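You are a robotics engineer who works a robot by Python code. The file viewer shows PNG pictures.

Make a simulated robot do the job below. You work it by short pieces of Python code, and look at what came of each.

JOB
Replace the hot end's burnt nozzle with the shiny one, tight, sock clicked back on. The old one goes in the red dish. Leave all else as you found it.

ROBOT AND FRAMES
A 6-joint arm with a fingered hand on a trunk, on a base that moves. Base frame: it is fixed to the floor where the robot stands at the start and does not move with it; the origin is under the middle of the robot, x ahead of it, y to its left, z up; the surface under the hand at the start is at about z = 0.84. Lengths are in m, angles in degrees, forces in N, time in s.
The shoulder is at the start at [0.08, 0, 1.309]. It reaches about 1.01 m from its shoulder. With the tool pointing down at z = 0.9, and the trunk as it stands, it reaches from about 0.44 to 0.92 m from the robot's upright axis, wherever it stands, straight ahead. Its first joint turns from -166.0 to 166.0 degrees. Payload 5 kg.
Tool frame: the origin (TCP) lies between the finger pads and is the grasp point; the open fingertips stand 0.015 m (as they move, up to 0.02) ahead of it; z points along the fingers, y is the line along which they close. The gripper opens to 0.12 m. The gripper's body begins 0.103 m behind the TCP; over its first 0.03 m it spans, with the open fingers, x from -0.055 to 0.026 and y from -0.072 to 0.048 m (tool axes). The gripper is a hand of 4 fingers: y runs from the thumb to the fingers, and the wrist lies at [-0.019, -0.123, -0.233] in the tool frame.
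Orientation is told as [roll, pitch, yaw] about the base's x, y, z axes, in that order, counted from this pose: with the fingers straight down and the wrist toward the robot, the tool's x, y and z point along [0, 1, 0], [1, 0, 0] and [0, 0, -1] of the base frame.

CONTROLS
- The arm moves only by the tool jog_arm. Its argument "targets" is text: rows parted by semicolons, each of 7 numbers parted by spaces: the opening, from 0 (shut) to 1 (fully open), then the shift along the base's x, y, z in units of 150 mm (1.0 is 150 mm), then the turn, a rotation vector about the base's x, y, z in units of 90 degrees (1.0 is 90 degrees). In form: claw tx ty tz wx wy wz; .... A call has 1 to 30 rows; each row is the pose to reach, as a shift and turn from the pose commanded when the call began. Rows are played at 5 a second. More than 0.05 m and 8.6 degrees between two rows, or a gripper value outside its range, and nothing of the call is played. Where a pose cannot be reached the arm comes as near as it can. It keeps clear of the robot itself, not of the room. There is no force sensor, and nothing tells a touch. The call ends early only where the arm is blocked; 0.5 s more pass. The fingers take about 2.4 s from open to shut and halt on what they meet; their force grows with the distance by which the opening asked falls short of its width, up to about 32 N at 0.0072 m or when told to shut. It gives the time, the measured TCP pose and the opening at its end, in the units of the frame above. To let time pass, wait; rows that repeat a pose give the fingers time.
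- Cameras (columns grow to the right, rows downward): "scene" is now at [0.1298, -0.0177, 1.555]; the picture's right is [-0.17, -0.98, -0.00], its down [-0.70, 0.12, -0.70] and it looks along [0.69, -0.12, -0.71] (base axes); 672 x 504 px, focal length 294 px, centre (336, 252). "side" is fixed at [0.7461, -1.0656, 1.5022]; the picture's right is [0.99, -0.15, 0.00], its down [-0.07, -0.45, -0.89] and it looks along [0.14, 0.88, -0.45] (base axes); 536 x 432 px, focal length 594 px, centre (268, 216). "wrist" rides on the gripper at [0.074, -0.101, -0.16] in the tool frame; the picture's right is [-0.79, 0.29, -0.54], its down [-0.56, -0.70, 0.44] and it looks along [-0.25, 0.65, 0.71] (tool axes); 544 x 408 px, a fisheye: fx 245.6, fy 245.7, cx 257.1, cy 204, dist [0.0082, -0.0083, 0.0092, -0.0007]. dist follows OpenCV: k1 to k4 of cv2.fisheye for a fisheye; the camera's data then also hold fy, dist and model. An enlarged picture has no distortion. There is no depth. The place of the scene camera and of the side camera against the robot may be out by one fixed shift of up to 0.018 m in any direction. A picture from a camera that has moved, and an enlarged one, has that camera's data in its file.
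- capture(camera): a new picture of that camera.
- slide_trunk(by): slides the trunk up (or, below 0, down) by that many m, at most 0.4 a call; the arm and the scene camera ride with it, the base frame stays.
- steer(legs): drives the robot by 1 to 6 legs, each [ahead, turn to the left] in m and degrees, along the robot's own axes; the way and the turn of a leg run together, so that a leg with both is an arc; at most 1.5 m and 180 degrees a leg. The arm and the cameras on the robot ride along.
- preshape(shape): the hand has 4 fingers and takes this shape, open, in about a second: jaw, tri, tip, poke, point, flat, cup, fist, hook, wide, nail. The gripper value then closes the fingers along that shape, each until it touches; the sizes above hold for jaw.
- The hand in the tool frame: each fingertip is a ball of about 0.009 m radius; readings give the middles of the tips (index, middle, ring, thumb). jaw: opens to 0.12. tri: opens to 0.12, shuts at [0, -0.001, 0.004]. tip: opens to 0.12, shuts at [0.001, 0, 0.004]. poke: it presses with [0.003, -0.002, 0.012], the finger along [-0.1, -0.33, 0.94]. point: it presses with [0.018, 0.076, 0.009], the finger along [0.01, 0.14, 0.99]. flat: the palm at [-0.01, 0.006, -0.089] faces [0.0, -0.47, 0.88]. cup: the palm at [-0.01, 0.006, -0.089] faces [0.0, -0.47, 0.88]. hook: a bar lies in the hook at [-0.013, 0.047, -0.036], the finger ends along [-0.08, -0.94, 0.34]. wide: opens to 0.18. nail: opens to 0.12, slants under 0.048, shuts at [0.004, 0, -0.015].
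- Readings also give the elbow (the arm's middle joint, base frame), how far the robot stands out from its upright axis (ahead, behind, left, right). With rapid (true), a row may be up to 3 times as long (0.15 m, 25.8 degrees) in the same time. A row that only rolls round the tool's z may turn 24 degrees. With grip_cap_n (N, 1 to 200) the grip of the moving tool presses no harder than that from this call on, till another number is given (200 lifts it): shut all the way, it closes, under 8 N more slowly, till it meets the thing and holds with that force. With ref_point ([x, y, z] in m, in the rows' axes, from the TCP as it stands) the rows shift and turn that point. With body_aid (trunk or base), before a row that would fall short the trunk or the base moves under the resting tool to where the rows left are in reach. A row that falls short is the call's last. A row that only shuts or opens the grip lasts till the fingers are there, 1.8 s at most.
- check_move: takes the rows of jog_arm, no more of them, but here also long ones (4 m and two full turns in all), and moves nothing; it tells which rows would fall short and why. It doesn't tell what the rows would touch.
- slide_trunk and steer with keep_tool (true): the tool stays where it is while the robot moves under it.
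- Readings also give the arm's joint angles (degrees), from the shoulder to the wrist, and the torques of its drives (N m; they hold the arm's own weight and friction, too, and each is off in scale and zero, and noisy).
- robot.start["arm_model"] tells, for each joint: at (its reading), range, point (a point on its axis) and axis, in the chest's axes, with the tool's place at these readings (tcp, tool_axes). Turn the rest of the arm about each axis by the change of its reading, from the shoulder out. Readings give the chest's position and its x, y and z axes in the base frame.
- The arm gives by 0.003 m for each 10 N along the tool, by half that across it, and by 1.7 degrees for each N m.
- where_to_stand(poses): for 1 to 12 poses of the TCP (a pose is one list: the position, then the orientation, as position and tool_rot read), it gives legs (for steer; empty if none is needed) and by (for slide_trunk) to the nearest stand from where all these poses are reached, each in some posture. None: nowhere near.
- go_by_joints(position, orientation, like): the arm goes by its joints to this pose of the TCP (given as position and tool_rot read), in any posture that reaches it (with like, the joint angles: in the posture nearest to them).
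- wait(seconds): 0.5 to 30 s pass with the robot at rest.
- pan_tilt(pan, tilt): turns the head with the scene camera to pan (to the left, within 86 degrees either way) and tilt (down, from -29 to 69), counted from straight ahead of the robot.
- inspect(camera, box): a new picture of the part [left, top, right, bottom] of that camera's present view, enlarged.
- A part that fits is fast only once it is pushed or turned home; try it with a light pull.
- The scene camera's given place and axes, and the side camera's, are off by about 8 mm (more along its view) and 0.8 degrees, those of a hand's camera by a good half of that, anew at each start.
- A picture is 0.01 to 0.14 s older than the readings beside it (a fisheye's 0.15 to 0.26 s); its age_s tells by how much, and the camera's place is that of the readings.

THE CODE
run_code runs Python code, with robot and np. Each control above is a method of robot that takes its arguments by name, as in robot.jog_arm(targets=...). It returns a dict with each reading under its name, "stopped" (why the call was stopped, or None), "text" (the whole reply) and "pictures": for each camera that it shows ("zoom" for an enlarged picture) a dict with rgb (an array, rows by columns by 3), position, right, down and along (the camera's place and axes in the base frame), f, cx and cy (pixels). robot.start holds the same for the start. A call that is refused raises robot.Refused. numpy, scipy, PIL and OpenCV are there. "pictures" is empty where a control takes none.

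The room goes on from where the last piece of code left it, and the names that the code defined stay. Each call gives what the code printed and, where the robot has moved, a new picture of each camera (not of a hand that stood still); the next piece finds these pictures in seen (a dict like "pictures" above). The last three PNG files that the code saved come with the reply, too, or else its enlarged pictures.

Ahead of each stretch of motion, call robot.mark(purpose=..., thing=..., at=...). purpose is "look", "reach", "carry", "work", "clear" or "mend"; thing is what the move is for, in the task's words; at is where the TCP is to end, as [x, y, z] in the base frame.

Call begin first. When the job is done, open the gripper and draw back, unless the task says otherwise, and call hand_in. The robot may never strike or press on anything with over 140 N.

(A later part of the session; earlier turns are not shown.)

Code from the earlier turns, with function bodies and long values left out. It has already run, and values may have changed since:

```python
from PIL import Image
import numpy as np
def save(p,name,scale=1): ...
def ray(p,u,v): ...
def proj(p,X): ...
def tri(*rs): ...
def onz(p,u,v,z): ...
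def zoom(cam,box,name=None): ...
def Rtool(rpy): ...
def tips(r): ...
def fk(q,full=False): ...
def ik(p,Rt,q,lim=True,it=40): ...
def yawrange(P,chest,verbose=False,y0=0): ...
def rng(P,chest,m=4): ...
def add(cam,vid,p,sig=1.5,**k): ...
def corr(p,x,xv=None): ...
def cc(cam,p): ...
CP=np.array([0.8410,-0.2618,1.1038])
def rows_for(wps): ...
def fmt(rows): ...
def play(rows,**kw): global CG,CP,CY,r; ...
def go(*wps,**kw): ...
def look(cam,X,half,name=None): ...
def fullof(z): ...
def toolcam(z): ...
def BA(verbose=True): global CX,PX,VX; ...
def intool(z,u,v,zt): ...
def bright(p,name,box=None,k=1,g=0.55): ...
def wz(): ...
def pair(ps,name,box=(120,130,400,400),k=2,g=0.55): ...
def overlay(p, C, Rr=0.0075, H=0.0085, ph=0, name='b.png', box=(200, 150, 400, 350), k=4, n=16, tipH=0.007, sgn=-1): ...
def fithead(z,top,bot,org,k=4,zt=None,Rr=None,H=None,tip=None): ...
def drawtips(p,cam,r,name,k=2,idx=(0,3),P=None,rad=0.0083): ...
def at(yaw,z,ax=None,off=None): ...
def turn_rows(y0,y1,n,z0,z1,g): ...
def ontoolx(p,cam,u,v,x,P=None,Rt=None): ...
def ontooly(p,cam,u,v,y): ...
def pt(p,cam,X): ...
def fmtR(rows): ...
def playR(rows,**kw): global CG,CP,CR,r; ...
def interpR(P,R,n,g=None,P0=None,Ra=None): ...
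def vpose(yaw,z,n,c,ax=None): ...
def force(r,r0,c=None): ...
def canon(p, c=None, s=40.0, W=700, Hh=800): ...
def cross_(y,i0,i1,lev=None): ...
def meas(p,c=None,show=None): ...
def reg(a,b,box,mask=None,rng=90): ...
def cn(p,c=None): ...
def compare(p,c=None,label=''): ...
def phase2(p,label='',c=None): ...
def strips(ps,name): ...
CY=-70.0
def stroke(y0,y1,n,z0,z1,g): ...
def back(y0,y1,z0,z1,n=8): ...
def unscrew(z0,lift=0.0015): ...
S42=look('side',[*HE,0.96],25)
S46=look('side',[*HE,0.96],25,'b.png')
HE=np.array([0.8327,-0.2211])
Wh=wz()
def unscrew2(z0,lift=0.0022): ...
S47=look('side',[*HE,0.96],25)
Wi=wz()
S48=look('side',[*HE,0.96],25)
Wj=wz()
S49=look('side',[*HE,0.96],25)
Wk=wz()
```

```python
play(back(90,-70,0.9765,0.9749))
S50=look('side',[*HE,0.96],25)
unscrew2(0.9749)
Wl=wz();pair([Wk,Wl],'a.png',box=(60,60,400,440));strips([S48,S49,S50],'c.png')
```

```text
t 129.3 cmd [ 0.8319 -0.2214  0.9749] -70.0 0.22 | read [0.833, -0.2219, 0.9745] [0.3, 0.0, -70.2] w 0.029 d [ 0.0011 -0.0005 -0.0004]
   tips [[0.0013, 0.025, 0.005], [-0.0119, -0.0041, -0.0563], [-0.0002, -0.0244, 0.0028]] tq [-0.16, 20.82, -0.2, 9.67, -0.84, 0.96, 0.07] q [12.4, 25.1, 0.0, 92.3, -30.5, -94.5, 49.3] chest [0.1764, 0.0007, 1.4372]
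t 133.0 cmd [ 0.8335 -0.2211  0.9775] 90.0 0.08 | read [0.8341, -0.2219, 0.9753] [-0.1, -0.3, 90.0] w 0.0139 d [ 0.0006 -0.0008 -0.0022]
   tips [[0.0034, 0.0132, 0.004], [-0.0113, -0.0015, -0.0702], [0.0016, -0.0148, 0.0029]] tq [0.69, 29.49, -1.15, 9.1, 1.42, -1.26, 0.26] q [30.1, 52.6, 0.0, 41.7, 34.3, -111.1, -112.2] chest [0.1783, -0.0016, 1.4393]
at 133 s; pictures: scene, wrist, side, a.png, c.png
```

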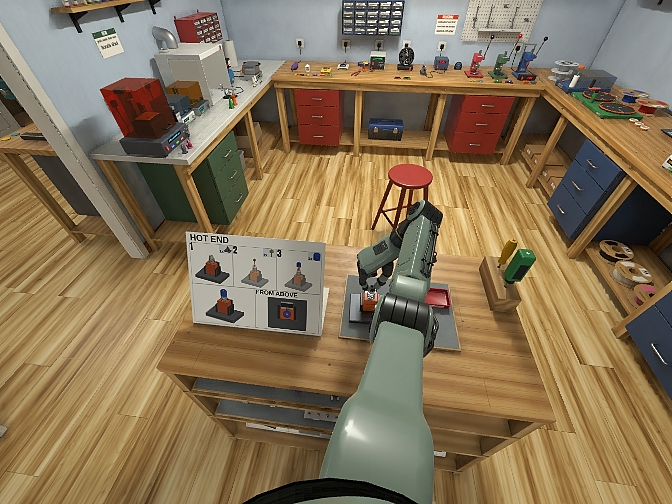

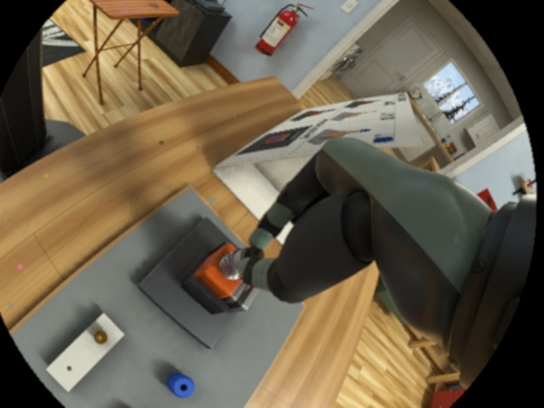

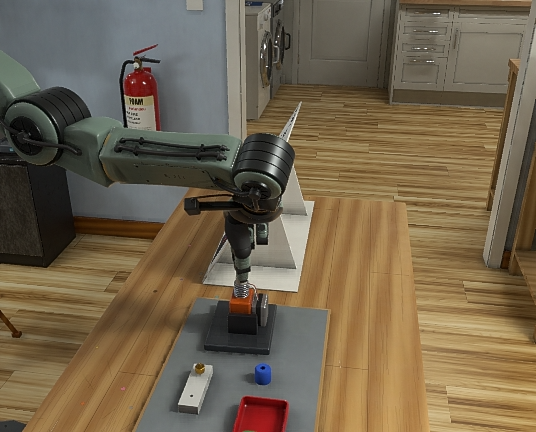

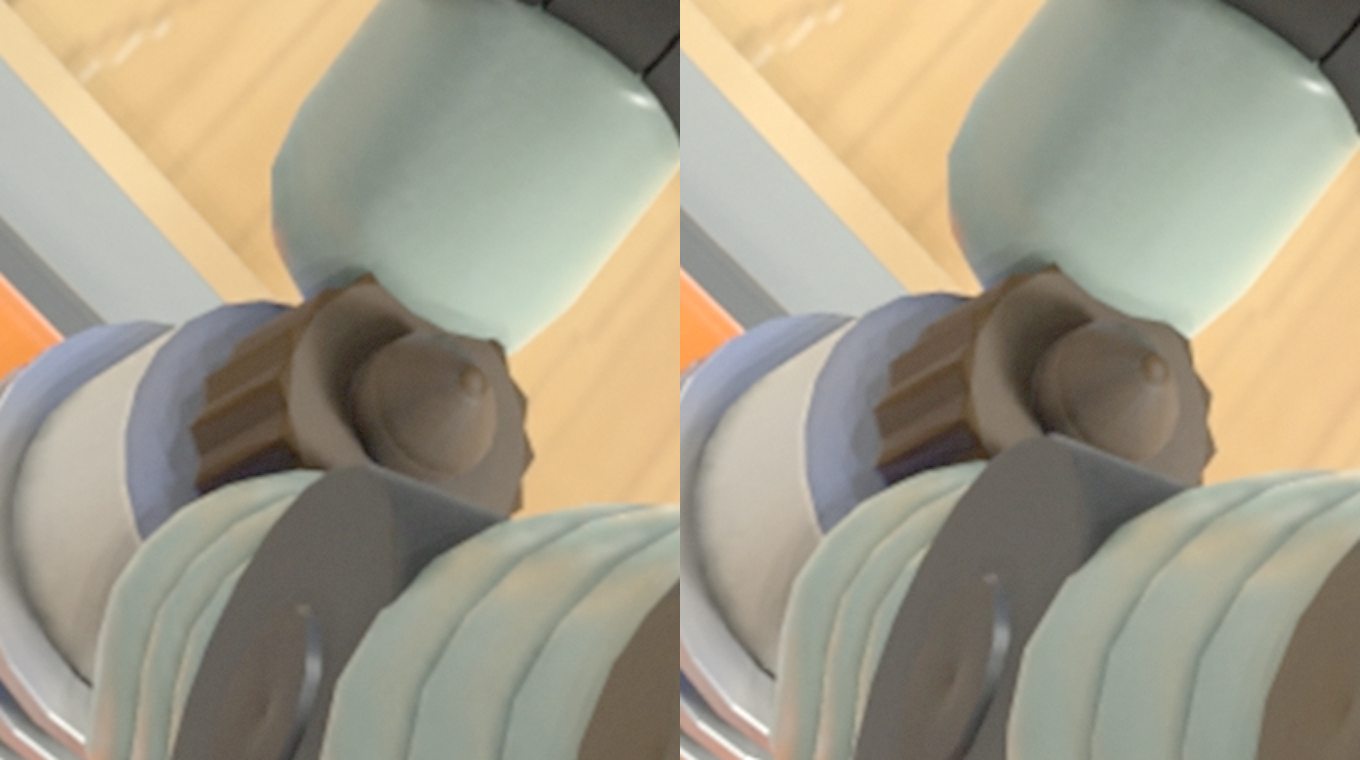

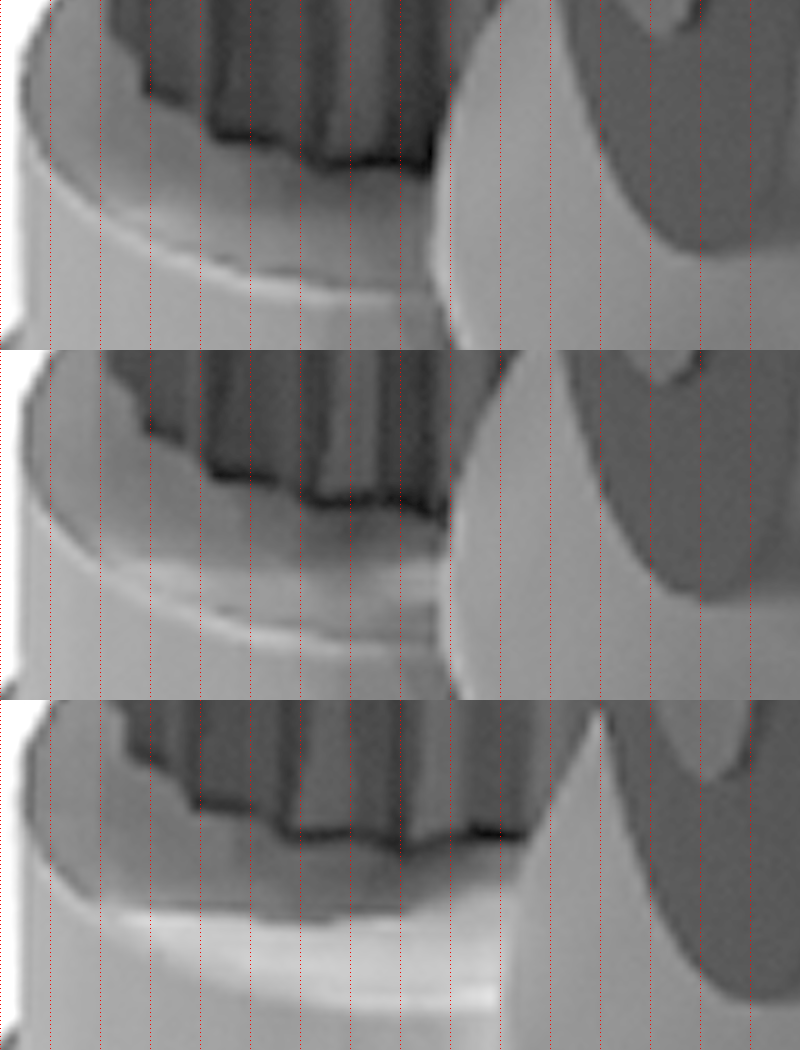

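```python
play(back(90,-70,0.9768,0.9752))
S51=look('side',[*HE,0.96],25)
unscrew2(0.9752)
Wm=wz();pair([Wl,Wm],'a.png',box=(60,60,400,440));strips([S49,S50,S51],'c.png')
```

```text
t 136.8 cmd [ 0.8319 -0.2214  0.9752] -70.0 0.22 | read [0.8318, -0.2215, 0.9763] [0.2, -0.1, -70.3] w 0.0277 d [-0.0001 -0.0001  0.0011]
   tips [[0.0016, 0.0207, 0.0042], [-0.0116, -0.0055, -0.0568], [-0.0003, -0.0209, 0.0032]] tq [0.48, 21.77, -0.06, 10.03, -0.92, 0.82, 0.21] q [12.3, 25.2, 0.0, 92.2, -30.8, -94.7, 49.2] chest [0.1767, 0.0001, 1.4378]
t 140.3 cmd [ 0.8335 -0.2211  0.9778] 90.0 0.08 | read [0.8349, -0.2207, 0.9776] [-0.2, 0.1, 90.1] w 0.01 d [ 0.0014  0.0004 -0.0002]
   tips [[0.0017, 0.0144, 0.0052], [-0.0104, -0.003, -0.0704], [-0.0004, -0.0152, 0.0029]] tq [0.76, 29.82, 0.05, 9.67, 1.07, -1.34, 0.14] q [29.9, 52.3, 0.0, 42.7, 34.1, -111.4, -112.1] chest [0.1771, -0.0002, 1.4377]
at 140 s; pictures: scene, wrist, side, a.png, c.png
```

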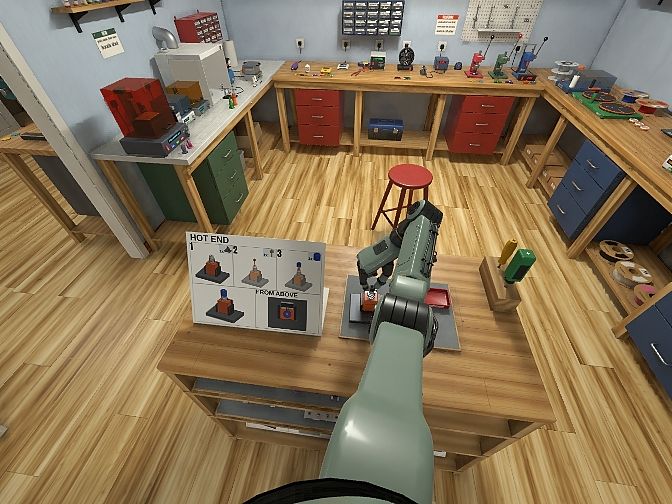

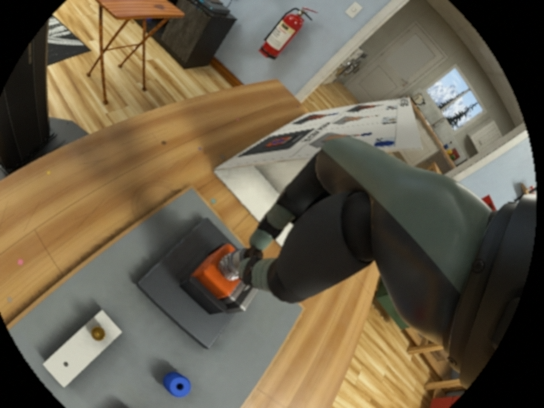

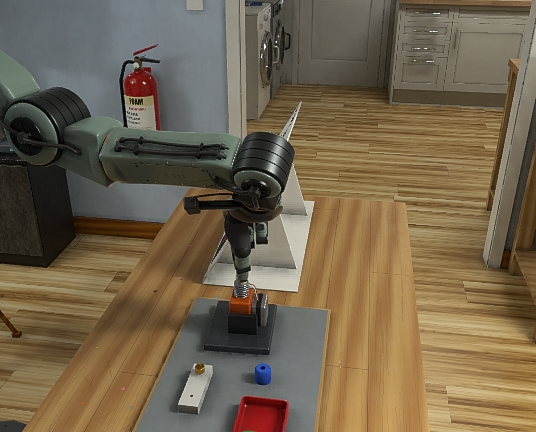

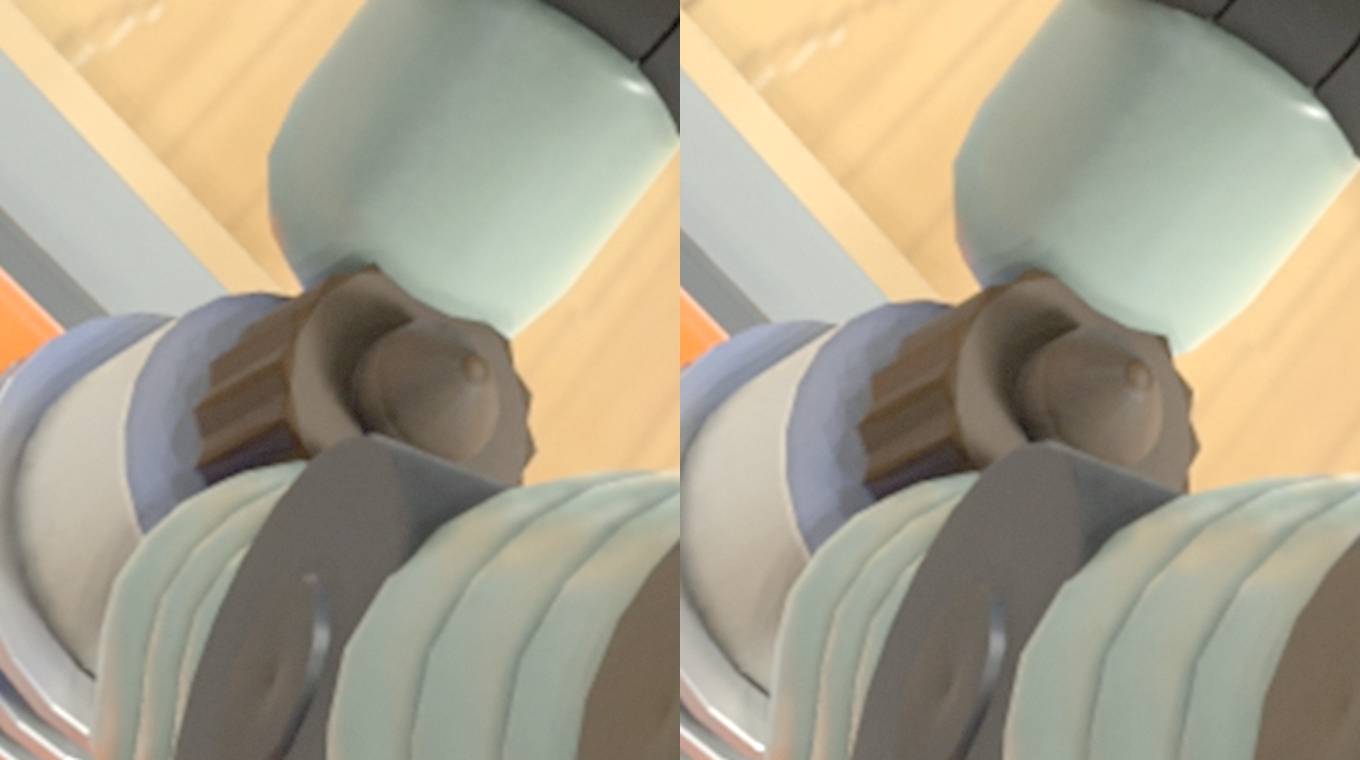

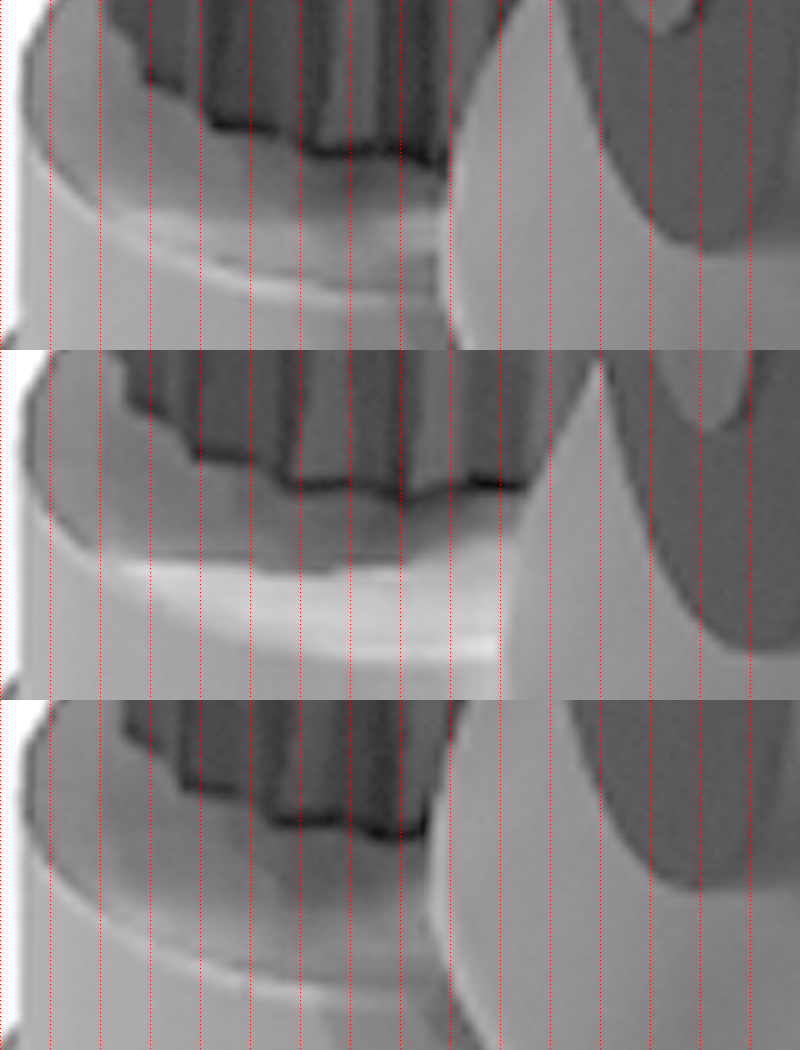

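```python
play(stroke(90,101,2,0.9778,0.9805,0.08))
Wn=wz();pair([Wm,Wn],'a.png',box=(60,60,400,440))
```

```text
t 141.2 cmd [ 0.8335 -0.2209  0.9805] 101.0 0.08 | read [0.834, -0.2207, 0.9783] [0.2, -0.3, 101.0] w 0.0114 d [ 0.0005  0.0002 -0.0022]
   tips [[0.0022, 0.013, 0.0056], [-0.01, -0.0028, -0.0687], [0.0021, -0.0156, 0.0038]] tq [1.09, 31.97, -0.29, 9.1, 1.34, -1.3, 0.23] q [28.6, 58.7, 0.0, 29.8, 30.0, -111.4, -124.1] chest [0.1768, -0.0003, 1.4378]
at 141 s; pictures: scene, wrist, side, a.png
```

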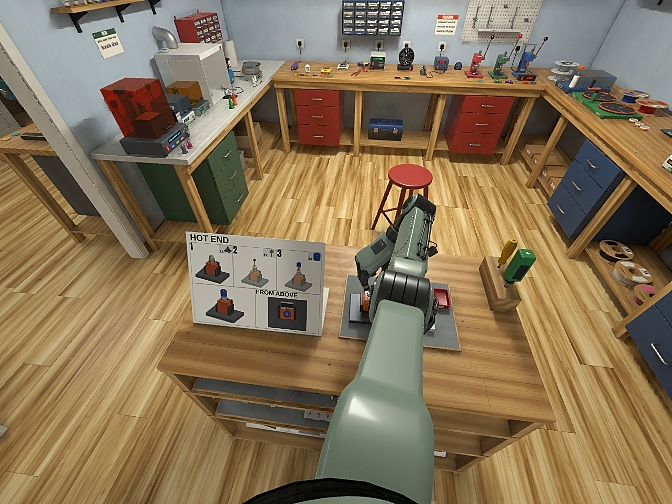

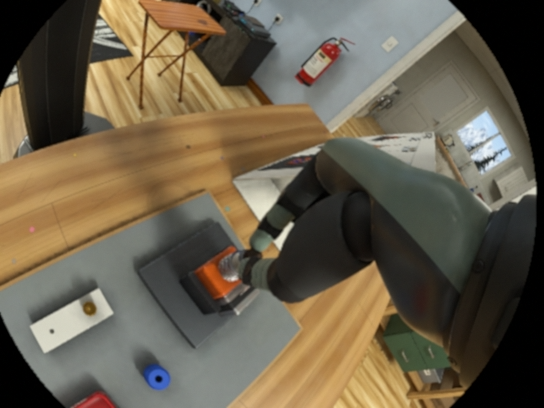

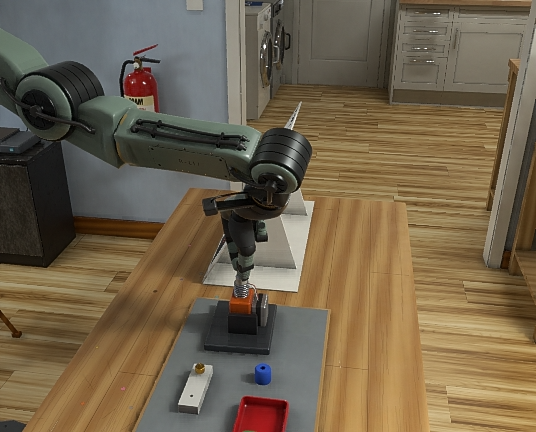

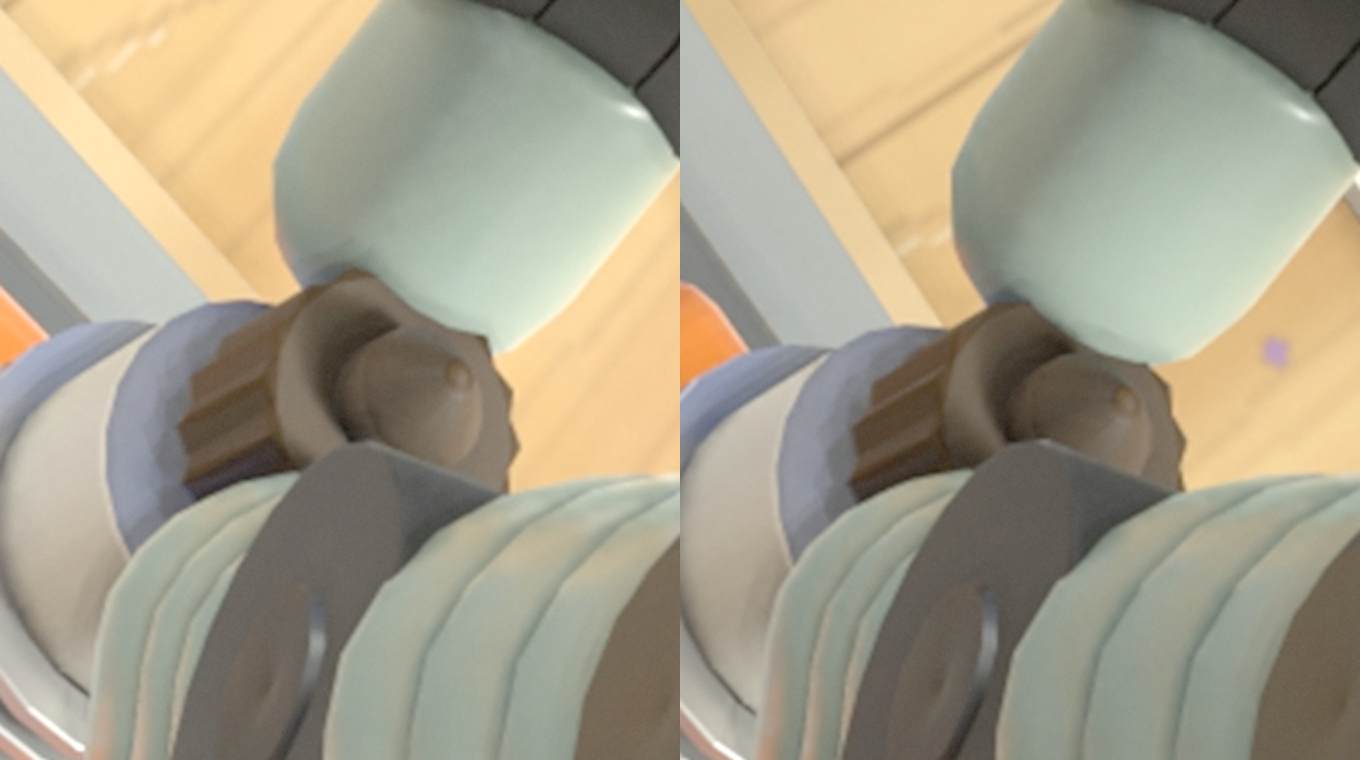

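```python
p0=robot.capture(camera='wrist')['pictures']['wrist']
robot.mark(purpose="work",thing="burnt nozzle",at=[HE[0],HE[1],0.978])
play(back(101,-70,0.977,0.9755,n=9))
unscrew2(0.9755)
p1=robot.capture(camera='wrist')['pictures']['wrist']
pair([p0,p1],'pair.png')
s1=look('side',[*HE,0.965],25,'s1.png')
```

```text
Traceback (most recent call last):
  File "code78", line 4, in <module>
    play(back(101,-70,0.977,0.9755,n=9))
    ~~~~^^^^^^^^^^^^^^^^^^^^^^^^^^^^^^^^
  File "code11", line 14, in play
    r=robot.jog_arm(targets=fmt(rows),**kw)
Refused: row 2 steps farther than a row can; nothing moved
at 141 s; pictures: scene, wrist, side
```

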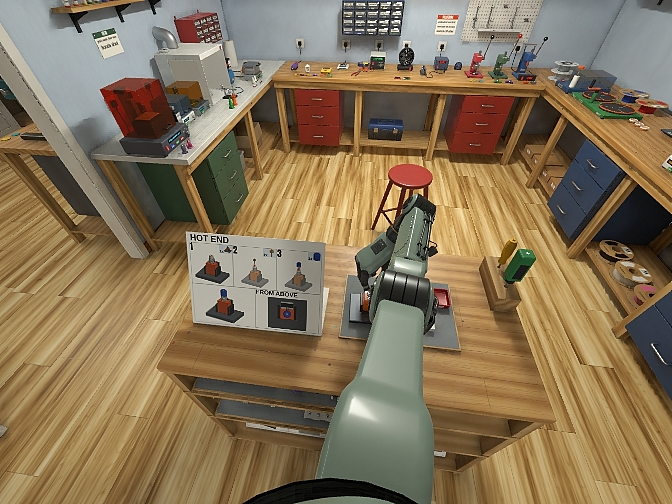

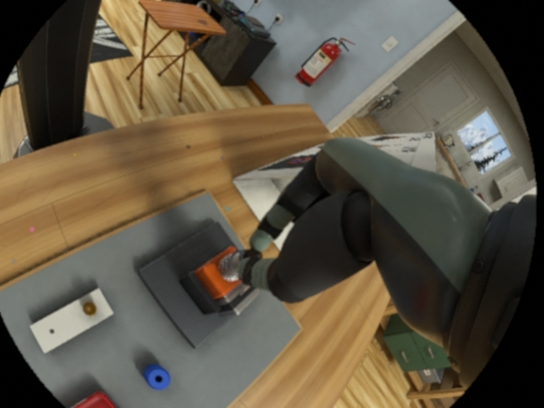

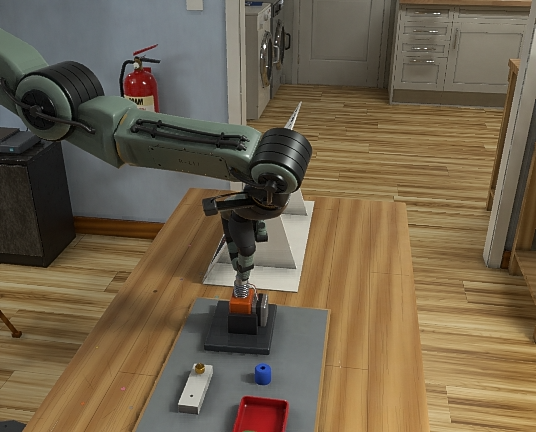

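```python
def back2(y1,z0,z1,n=9):
    y0=CY
    rows=[(0.27,at(y0,z0),y0)]
    s=stroke(y0,y1,n,z0,z1,0.27)
    rows+=[(g if i<n-1 else 0.22,p,y) for i,(g,p,y) in enumerate(s)]
    return rows
play(back2(-70,0.9765,0.9755,n=9))
unscrew2(0.9755)
p1=robot.capture(camera='wrist')['pictures']['wrist']
pair([p0,p1],'pair.png')
s1=look('side',[*HE,0.965],25,'s1.png')
```

```text
t 144.2 cmd [ 0.8319 -0.2214  0.9755] -70.0 0.22 | read [0.8324, -0.2199, 0.9757] [0.3, 0.0, -70.0] w 0.0291 d [0.0005 0.0015 0.0002]
   tips [[0.0008, 0.0237, 0.005], [-0.0122, -0.0038, -0.0563], [0.0001, -0.0232, 0.0025]] tq [1.47, 20.29, -1.14, 10.91, -0.97, 0.87, 0.18] q [12.3, 25.1, 0.0, 92.4, -30.5, -94.5, 49.0] chest [0.1775, 0.0003, 1.4378]
t 148.0 cmd [ 0.8335 -0.2211  0.9781] 90.0 0.08 | read [0.8345, -0.221, 0.9791] [-0.3, 0.2, 90.3] w 0.0136 d [0.001  0.0001 0.001 ]
   tips [[0.0028, 0.0139, 0.0038], [-0.0112, -0.0026, -0.0701], [0.0002, -0.0151, 0.0025]] tq [-0.14, 28.16, -0.54, 8.59, 0.96, -0.72, 0.32] q [29.9, 52.3, 0.0, 42.8, 34.0, -111.6, -112.2] chest [0.1776, 0.0003, 1.4378]
at 148 s; pictures: scene, wrist, side, pair.png, s1.png
```

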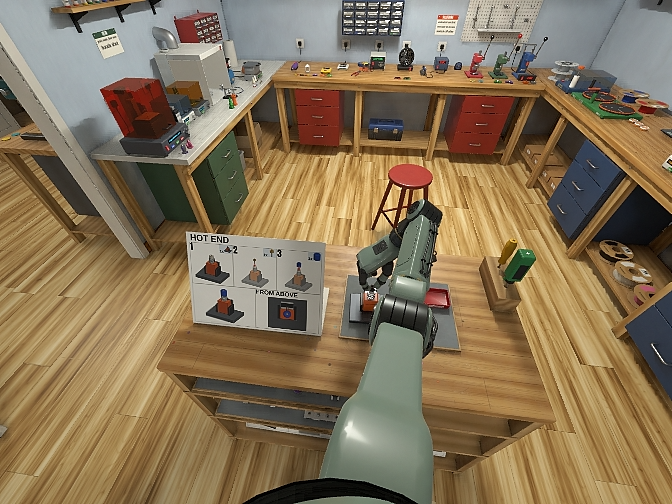

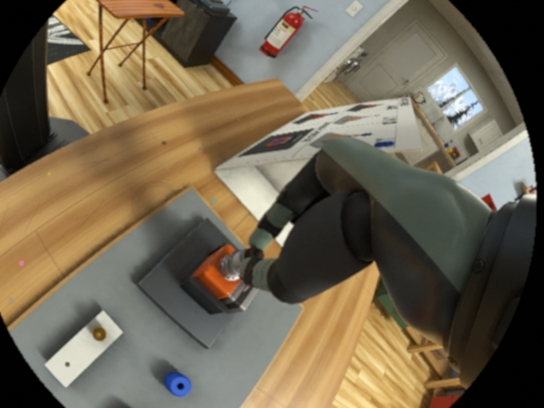

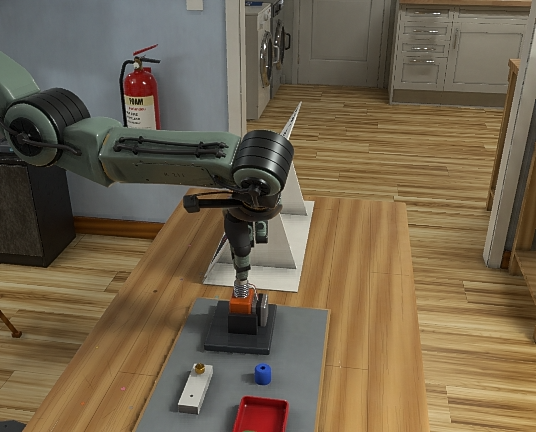

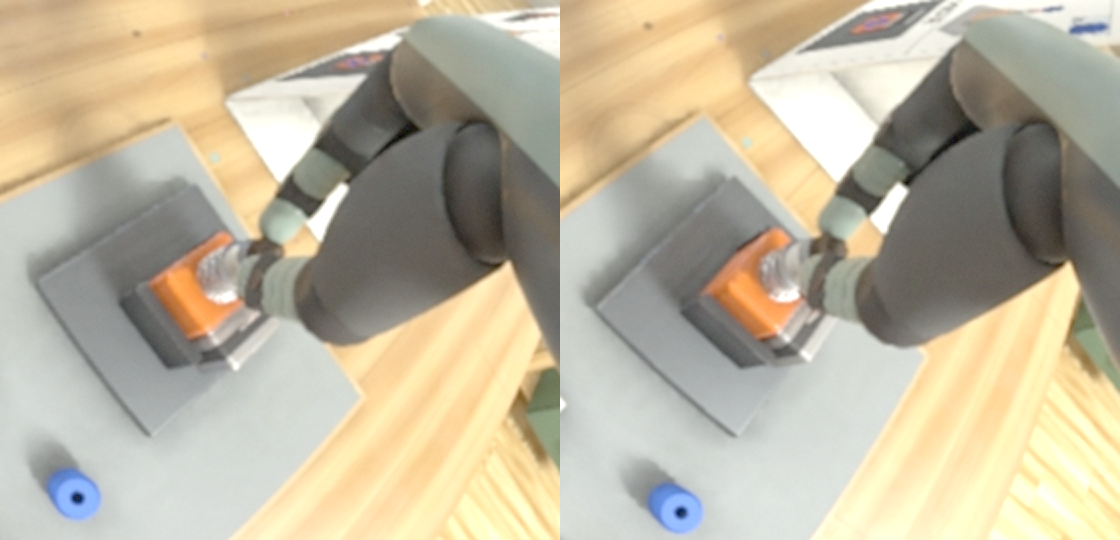

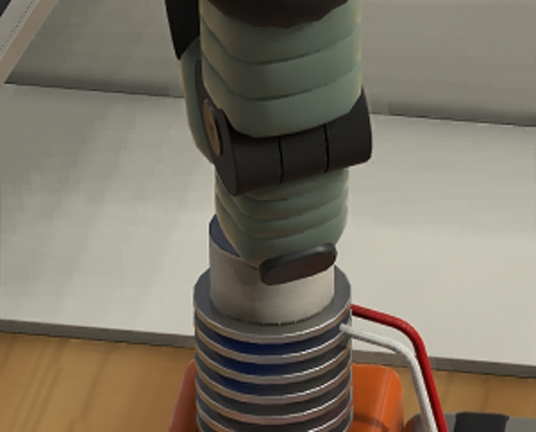

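```python
w1=wz()
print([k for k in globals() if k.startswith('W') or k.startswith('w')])
pair([w1,w1],'pair.png')
```

```text
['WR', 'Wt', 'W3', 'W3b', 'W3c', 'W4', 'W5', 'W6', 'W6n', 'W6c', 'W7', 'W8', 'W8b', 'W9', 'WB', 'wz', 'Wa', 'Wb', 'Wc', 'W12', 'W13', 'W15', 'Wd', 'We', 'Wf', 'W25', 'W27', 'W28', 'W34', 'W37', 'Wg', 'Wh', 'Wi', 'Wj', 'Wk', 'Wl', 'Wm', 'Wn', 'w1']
at 148 s; pictures: pair.png
```

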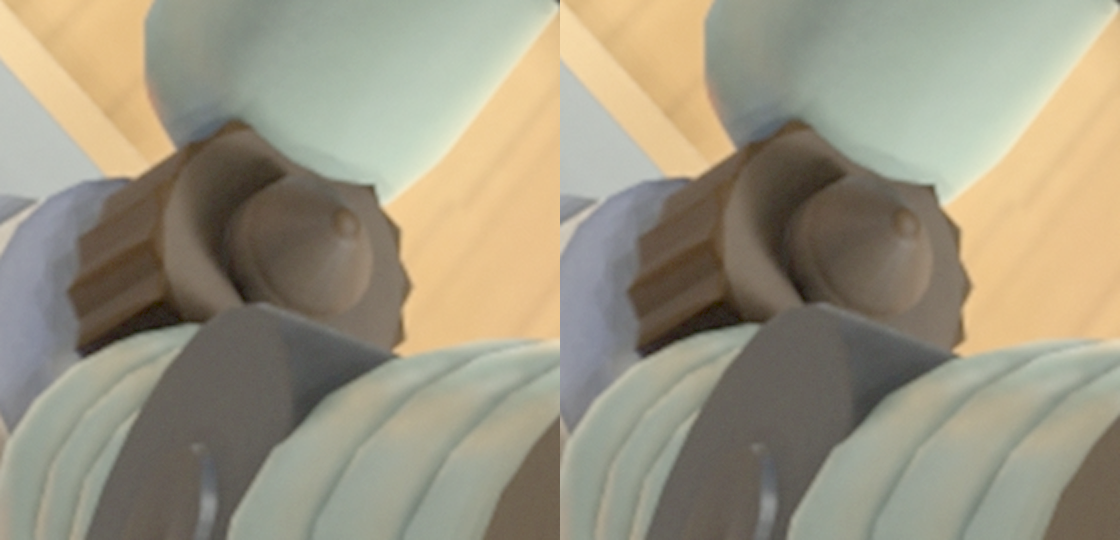

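```python
pair([Wm,Wn,w1],'pair.png',box=(60,130,360,400),k=2)
```

```text
at 148 s; pictures: pair.png
```

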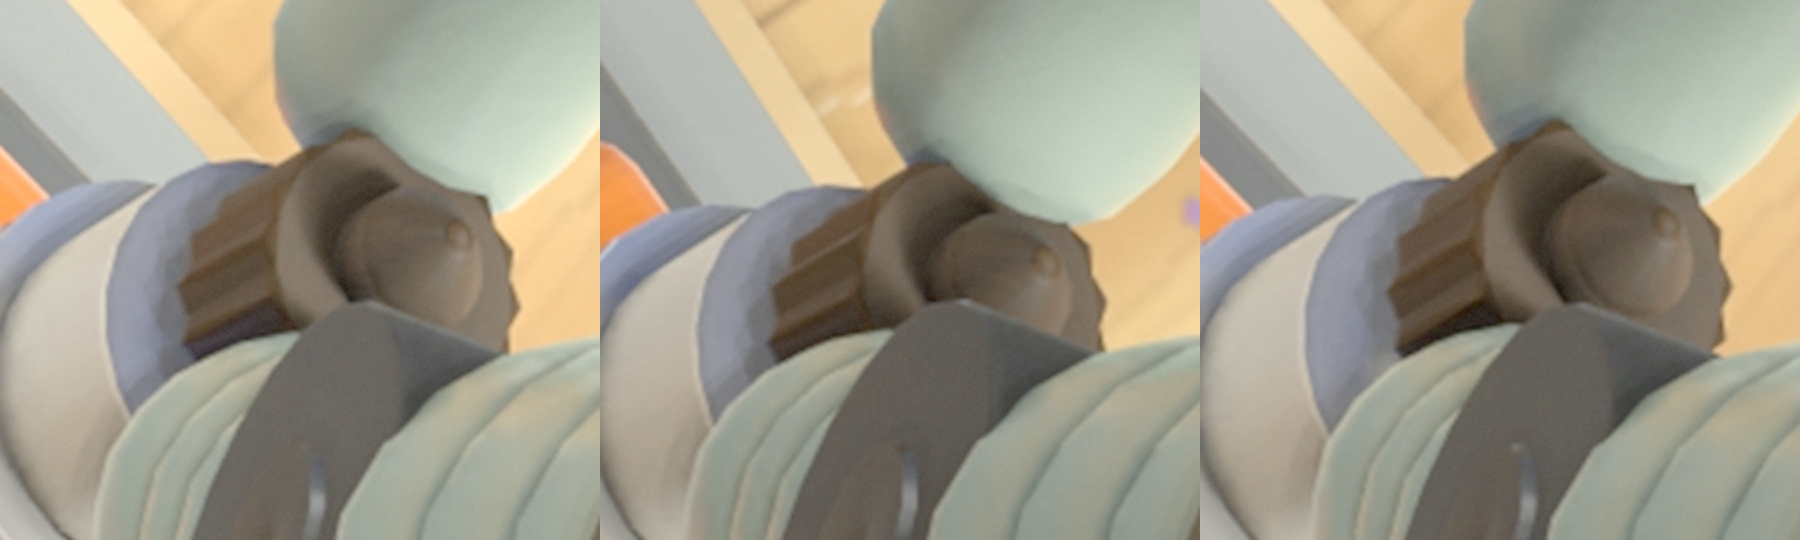

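```python
robot.mark(purpose="carry",thing="burnt nozzle",at=[0.8335,-0.2211,0.986])
go((CP+[0,0,0.007],None,None,3))
w2=wz()
pair([Wm,w1,w2],'pair.png',box=(60,130,360,400),k=2)
s2=look('side',[*HE,0.968],25,'s1.png')
```

```text
t 148.8 cmd [ 0.8335 -0.2211  0.9851] 90.0 0.08 | read [0.8345, -0.2222, 0.9848] [-0.2, 0.3, 90.0] w 0.0129 d [ 0.001  -0.0011 -0.0003]
   tips [[0.002, 0.0147, 0.0056], [-0.0112, -0.0026, -0.0701], [0.0025, -0.0133, 0.0025]] tq [1.29, 29.02, 0.11, 8.29, 1.27, -0.86, 0.22] q [29.9, 52.3, 0.0, 43.8, 34.2, -112.3, -111.2] chest [0.1776, 0.0001, 1.4378]
at 149 s; pictures: scene, wrist, side, pair.png, s1.png
```

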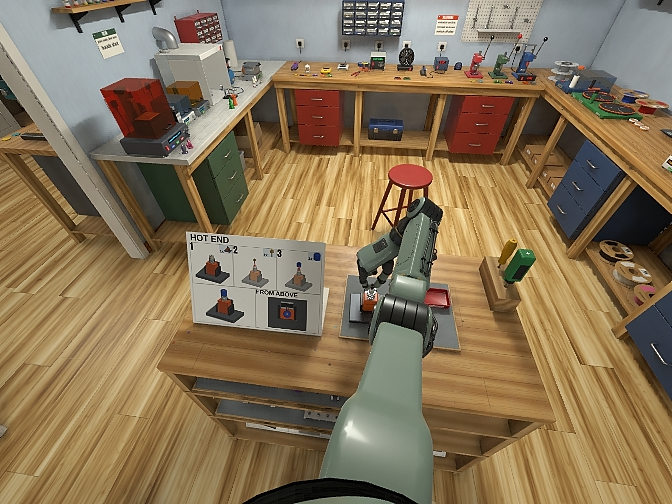

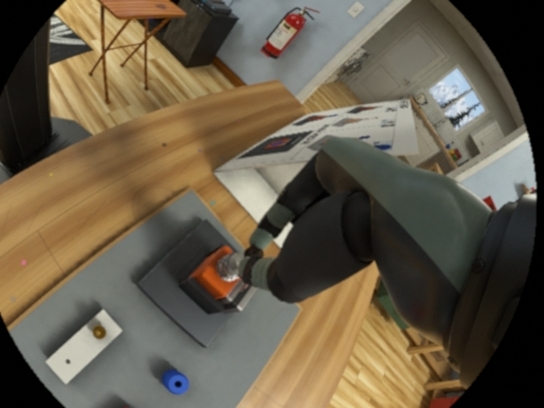

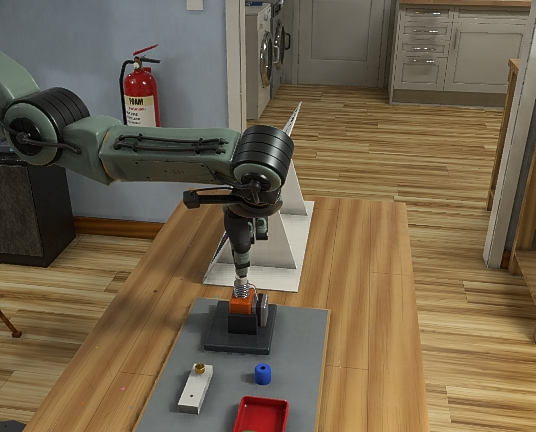

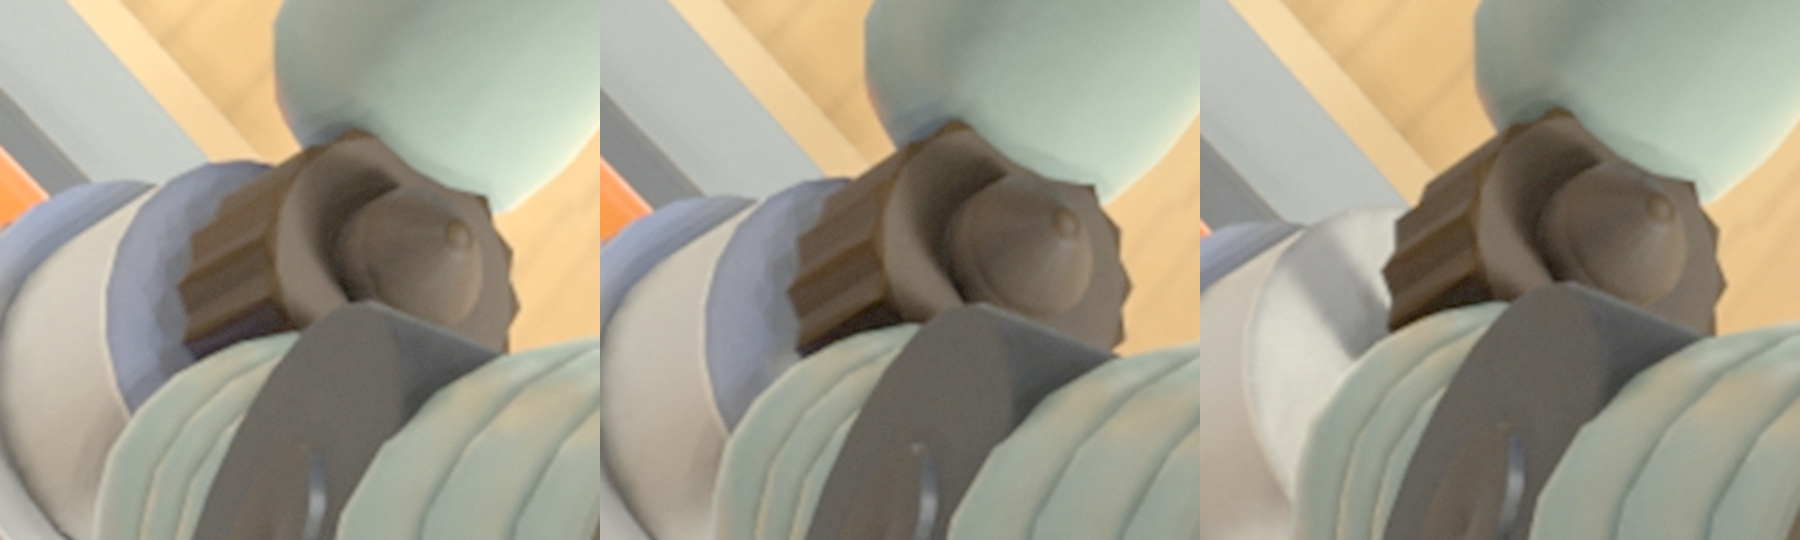

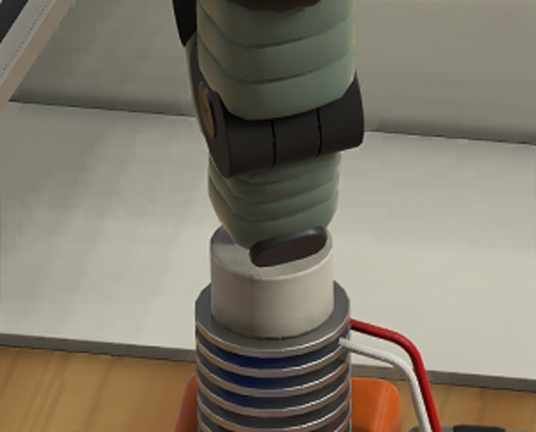

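```python
import inspect as _i
DISH=np.array([0.830,-0.452])
def curve(pts,yaws,n,g):
    from scipy.interpolate import PchipInterpolator as PI
    pts=np.array(pts);d=np.r_[0,np.cumsum(np.linalg.norm(np.diff(pts,axis=0),axis=1))];d/=d[-1]
    w=np.ones(n);w[0]=w[-1]=0.5;s=np.cumsum(w)/w.sum()
    P=PI(d,pts)(s)
    gs=g if np.iterable(g) else (g,g)
    return [(gs[0]+(gs[1]-gs[0])*k,p,yaws[0]+(yaws[1]-yaws[0])*k) for k,p in zip(s,P)]
rows=[(0.08,CP+[0,0,0.006],90),(0.08,CP+[0,0,0.014],90),(0.08,CP+[0,0,0.022],90)]
rows+=curve([CP+[0,0,0.022],[0.833,-0.26,1.012],[0.831,-0.40,0.965],[*DISH,0.905]],(90,-36),16,0.08)
print(robot.check_move(targets=fmt(rows))['text'])
```

```text
every row is in reach
fingertips at the last pose, as now bent (base frame): [[0.843, -0.458, 0.9], [0.823, -0.46, 0.975], [0.807, -0.476, 0.982], [0.821, -0.442, 0.902]]
at 149 s; pictures: scene, wrist, side
```

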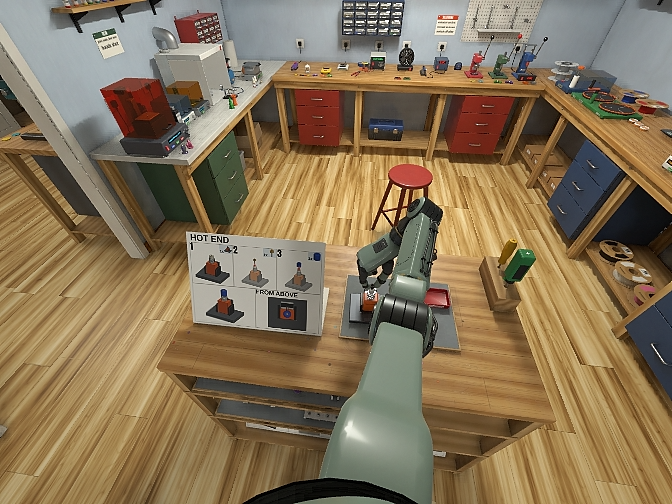

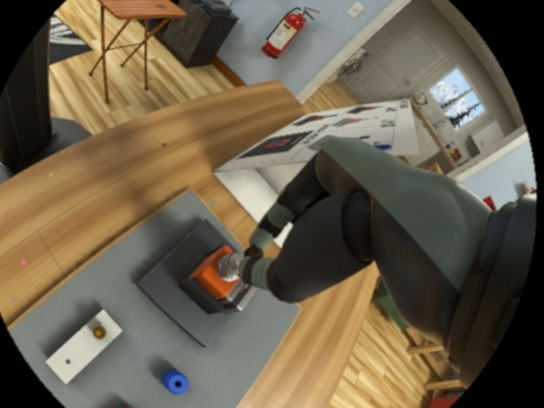

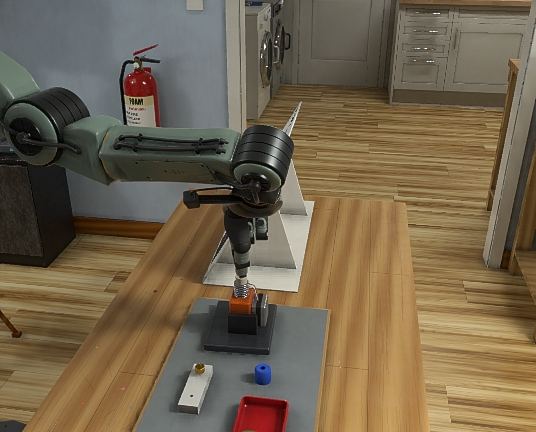

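```python
robot.mark(purpose="carry",thing="burnt nozzle",at=[*DISH,0.883])
rows=[(0.08,CP+[0,0,0.006],90),(0.08,CP+[0,0,0.014],90),(0.08,CP+[0,0,0.022],90)]
rows+=curve([CP+[0,0,0.022],[0.833,-0.26,1.012],[0.831,-0.40,0.962],[*DISH,0.895]],(90,-36),16,0.08)
play(rows)
w3=wz()
s3=look('side',[*DISH,0.885],35,'s1.png')
s4=look('side',[*HE,0.96],25,'s2.png')
bright(w3,'w.png',None,1,0.6) if False else None
```

```text
t 153.0 cmd [ 0.83  -0.452  0.895] -36.0 0.08 | read [0.8308, -0.452, 0.8944] [0.1, 0.2, -36.0] w 0.0128 d [ 0.0008  0.     -0.0006]
   tips [[0.002, 0.0147, 0.0056], [-0.0112, -0.0026, -0.0701], [0.0015, -0.0142, 0.0032]] tq [-0.47, 25.29, -0.86, 11.54, 0.29, 1.4, 0.12] q [40.5, 35.7, 0.0, 60.5, 3.2, -59.6, -5.1] chest [0.1776, 0.0002, 1.4378]
at 153 s; pictures: scene, wrist, side, s1.png, s2.png
```

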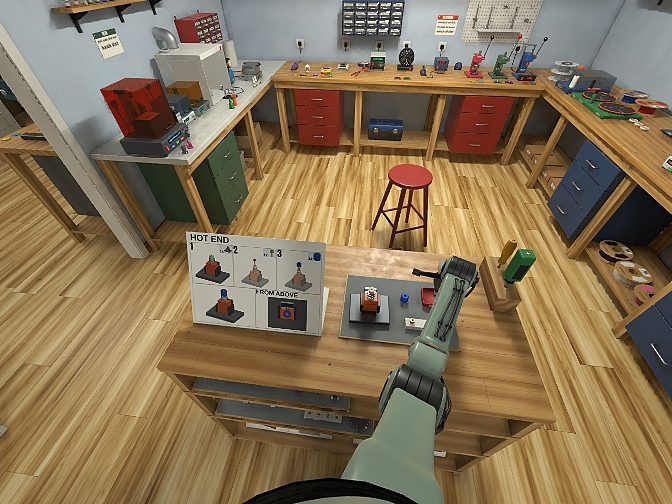

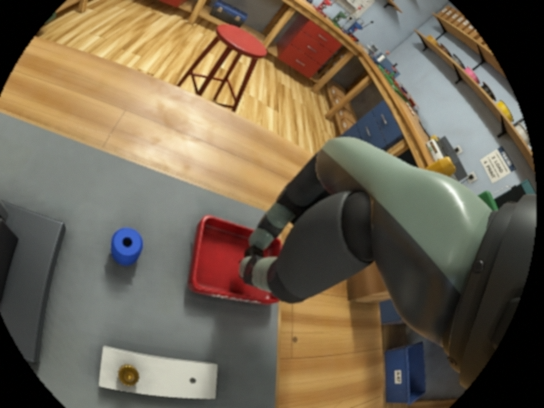

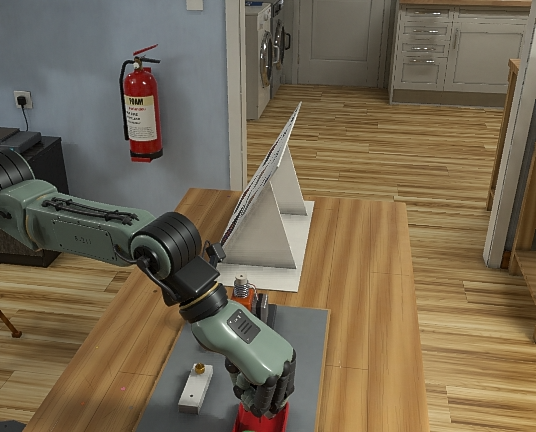

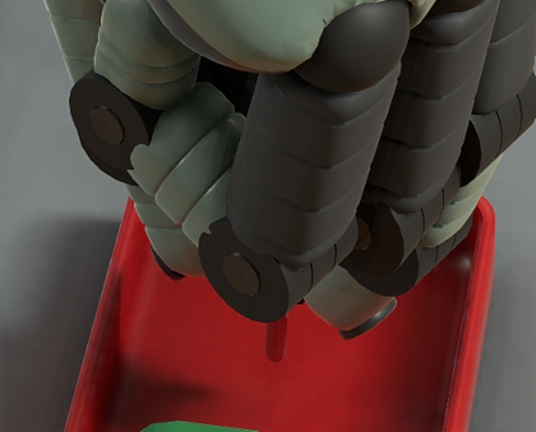

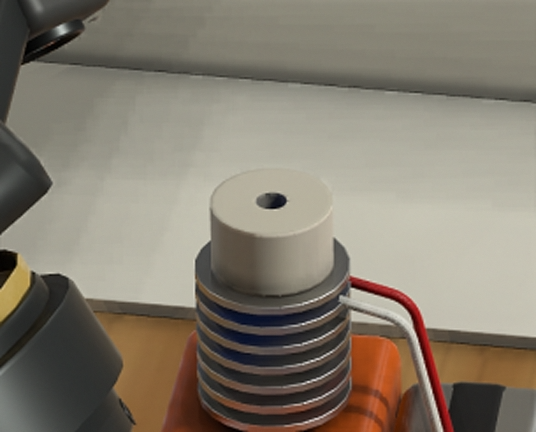

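```python
s5=look('side',[*DISH,0.875],14,'s1.png')
print(onz(cc('side',s3),275,357,0.867))
for z in (0.864,0.867,0.87,0.873): print(z,proj(cc('side',s3),[0.830,-0.452,z]))
bright(w3,None,(60,100,420,400),2,0.6).shape
Image.fromarray(bright(w3,None,(0,100,420,400),2,0.6)).save('w.png')
s6=look('side',[*HE,0.963],10,'s2.png')
print(onz(cc('side',s4),271.5,200.5,0.963))
```

```text
[ 0.8312 -0.4532  0.867 ]
0.864 [267.5071 365.0292]
0.867 [267.4858 352.9791]
0.87 [267.4644 340.89  ]
0.873 [267.4429 328.7619]
[ 0.8325 -0.2211  0.963 ]
at 153 s; pictures: s1.png, w.png, s2.png
```

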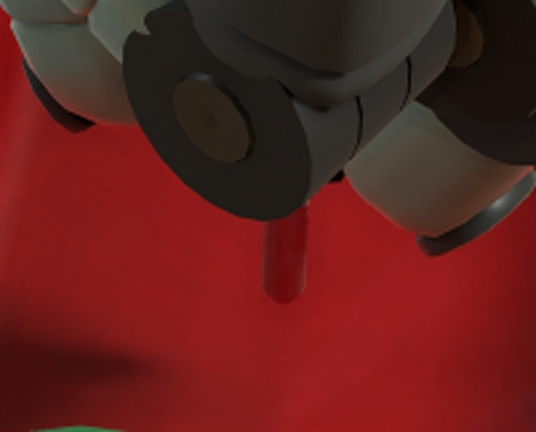

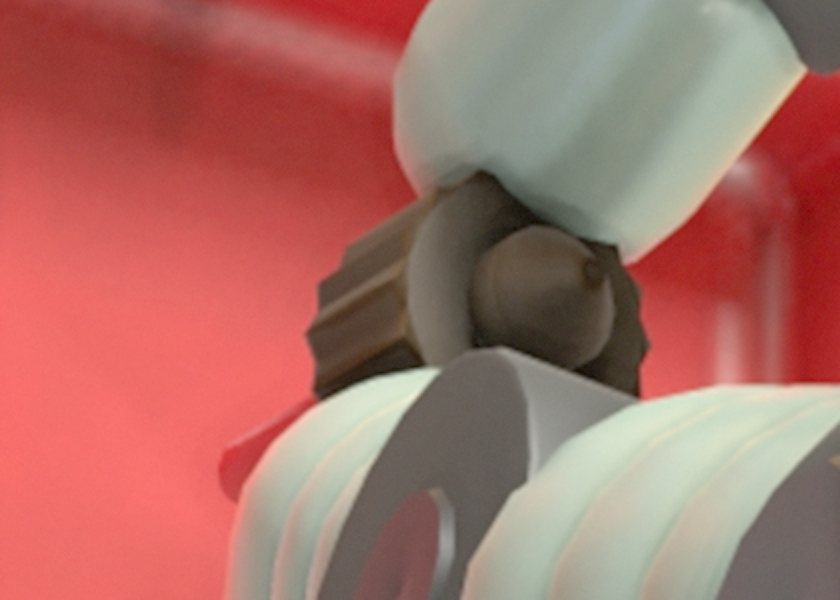

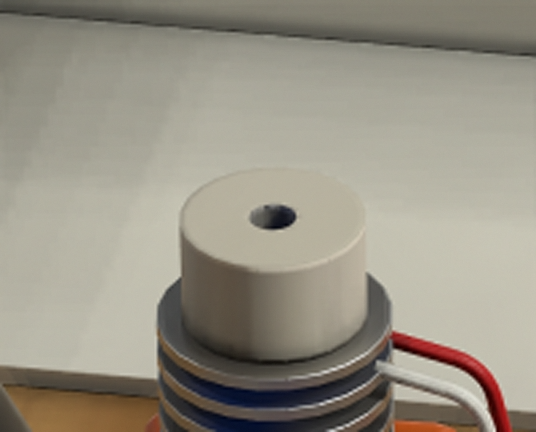

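```python
NN=np.array([0.753,-0.3369])
n1=look('side',[*NN,0.875],14,'s1.png')
n2=look('wrist',[*NN,0.878],22,'s2.png')
n3=look('scene',[*NN,0.878],14,'s3.png')
for nm,p,c in (('side',n1,'side'),('wrist',n2,'wrist'),('scene',n3,'scene')):
    print(nm,[np.round(proj(cc(c,p),[*NN,z]),1) for z in (0.865,0.8695,0.8785,0.8846)])
```

```text
side [array([265.9, 292.8]), array([263.8, 256.9]), array([259.5, 184.7]), array([256.6, 135.4])]
wrist [array([302.8, 203.3]), array([303.6, 213.4]), array([305.3, 235.4]), array([306.5, 251.8])]
scene [array([330.4, 285.1]), array([334.5, 272.9]), array([342.7, 248.1]), array([348.4, 231.1])]
at 153 s; pictures: s1.png, s2.png, s3.png
```

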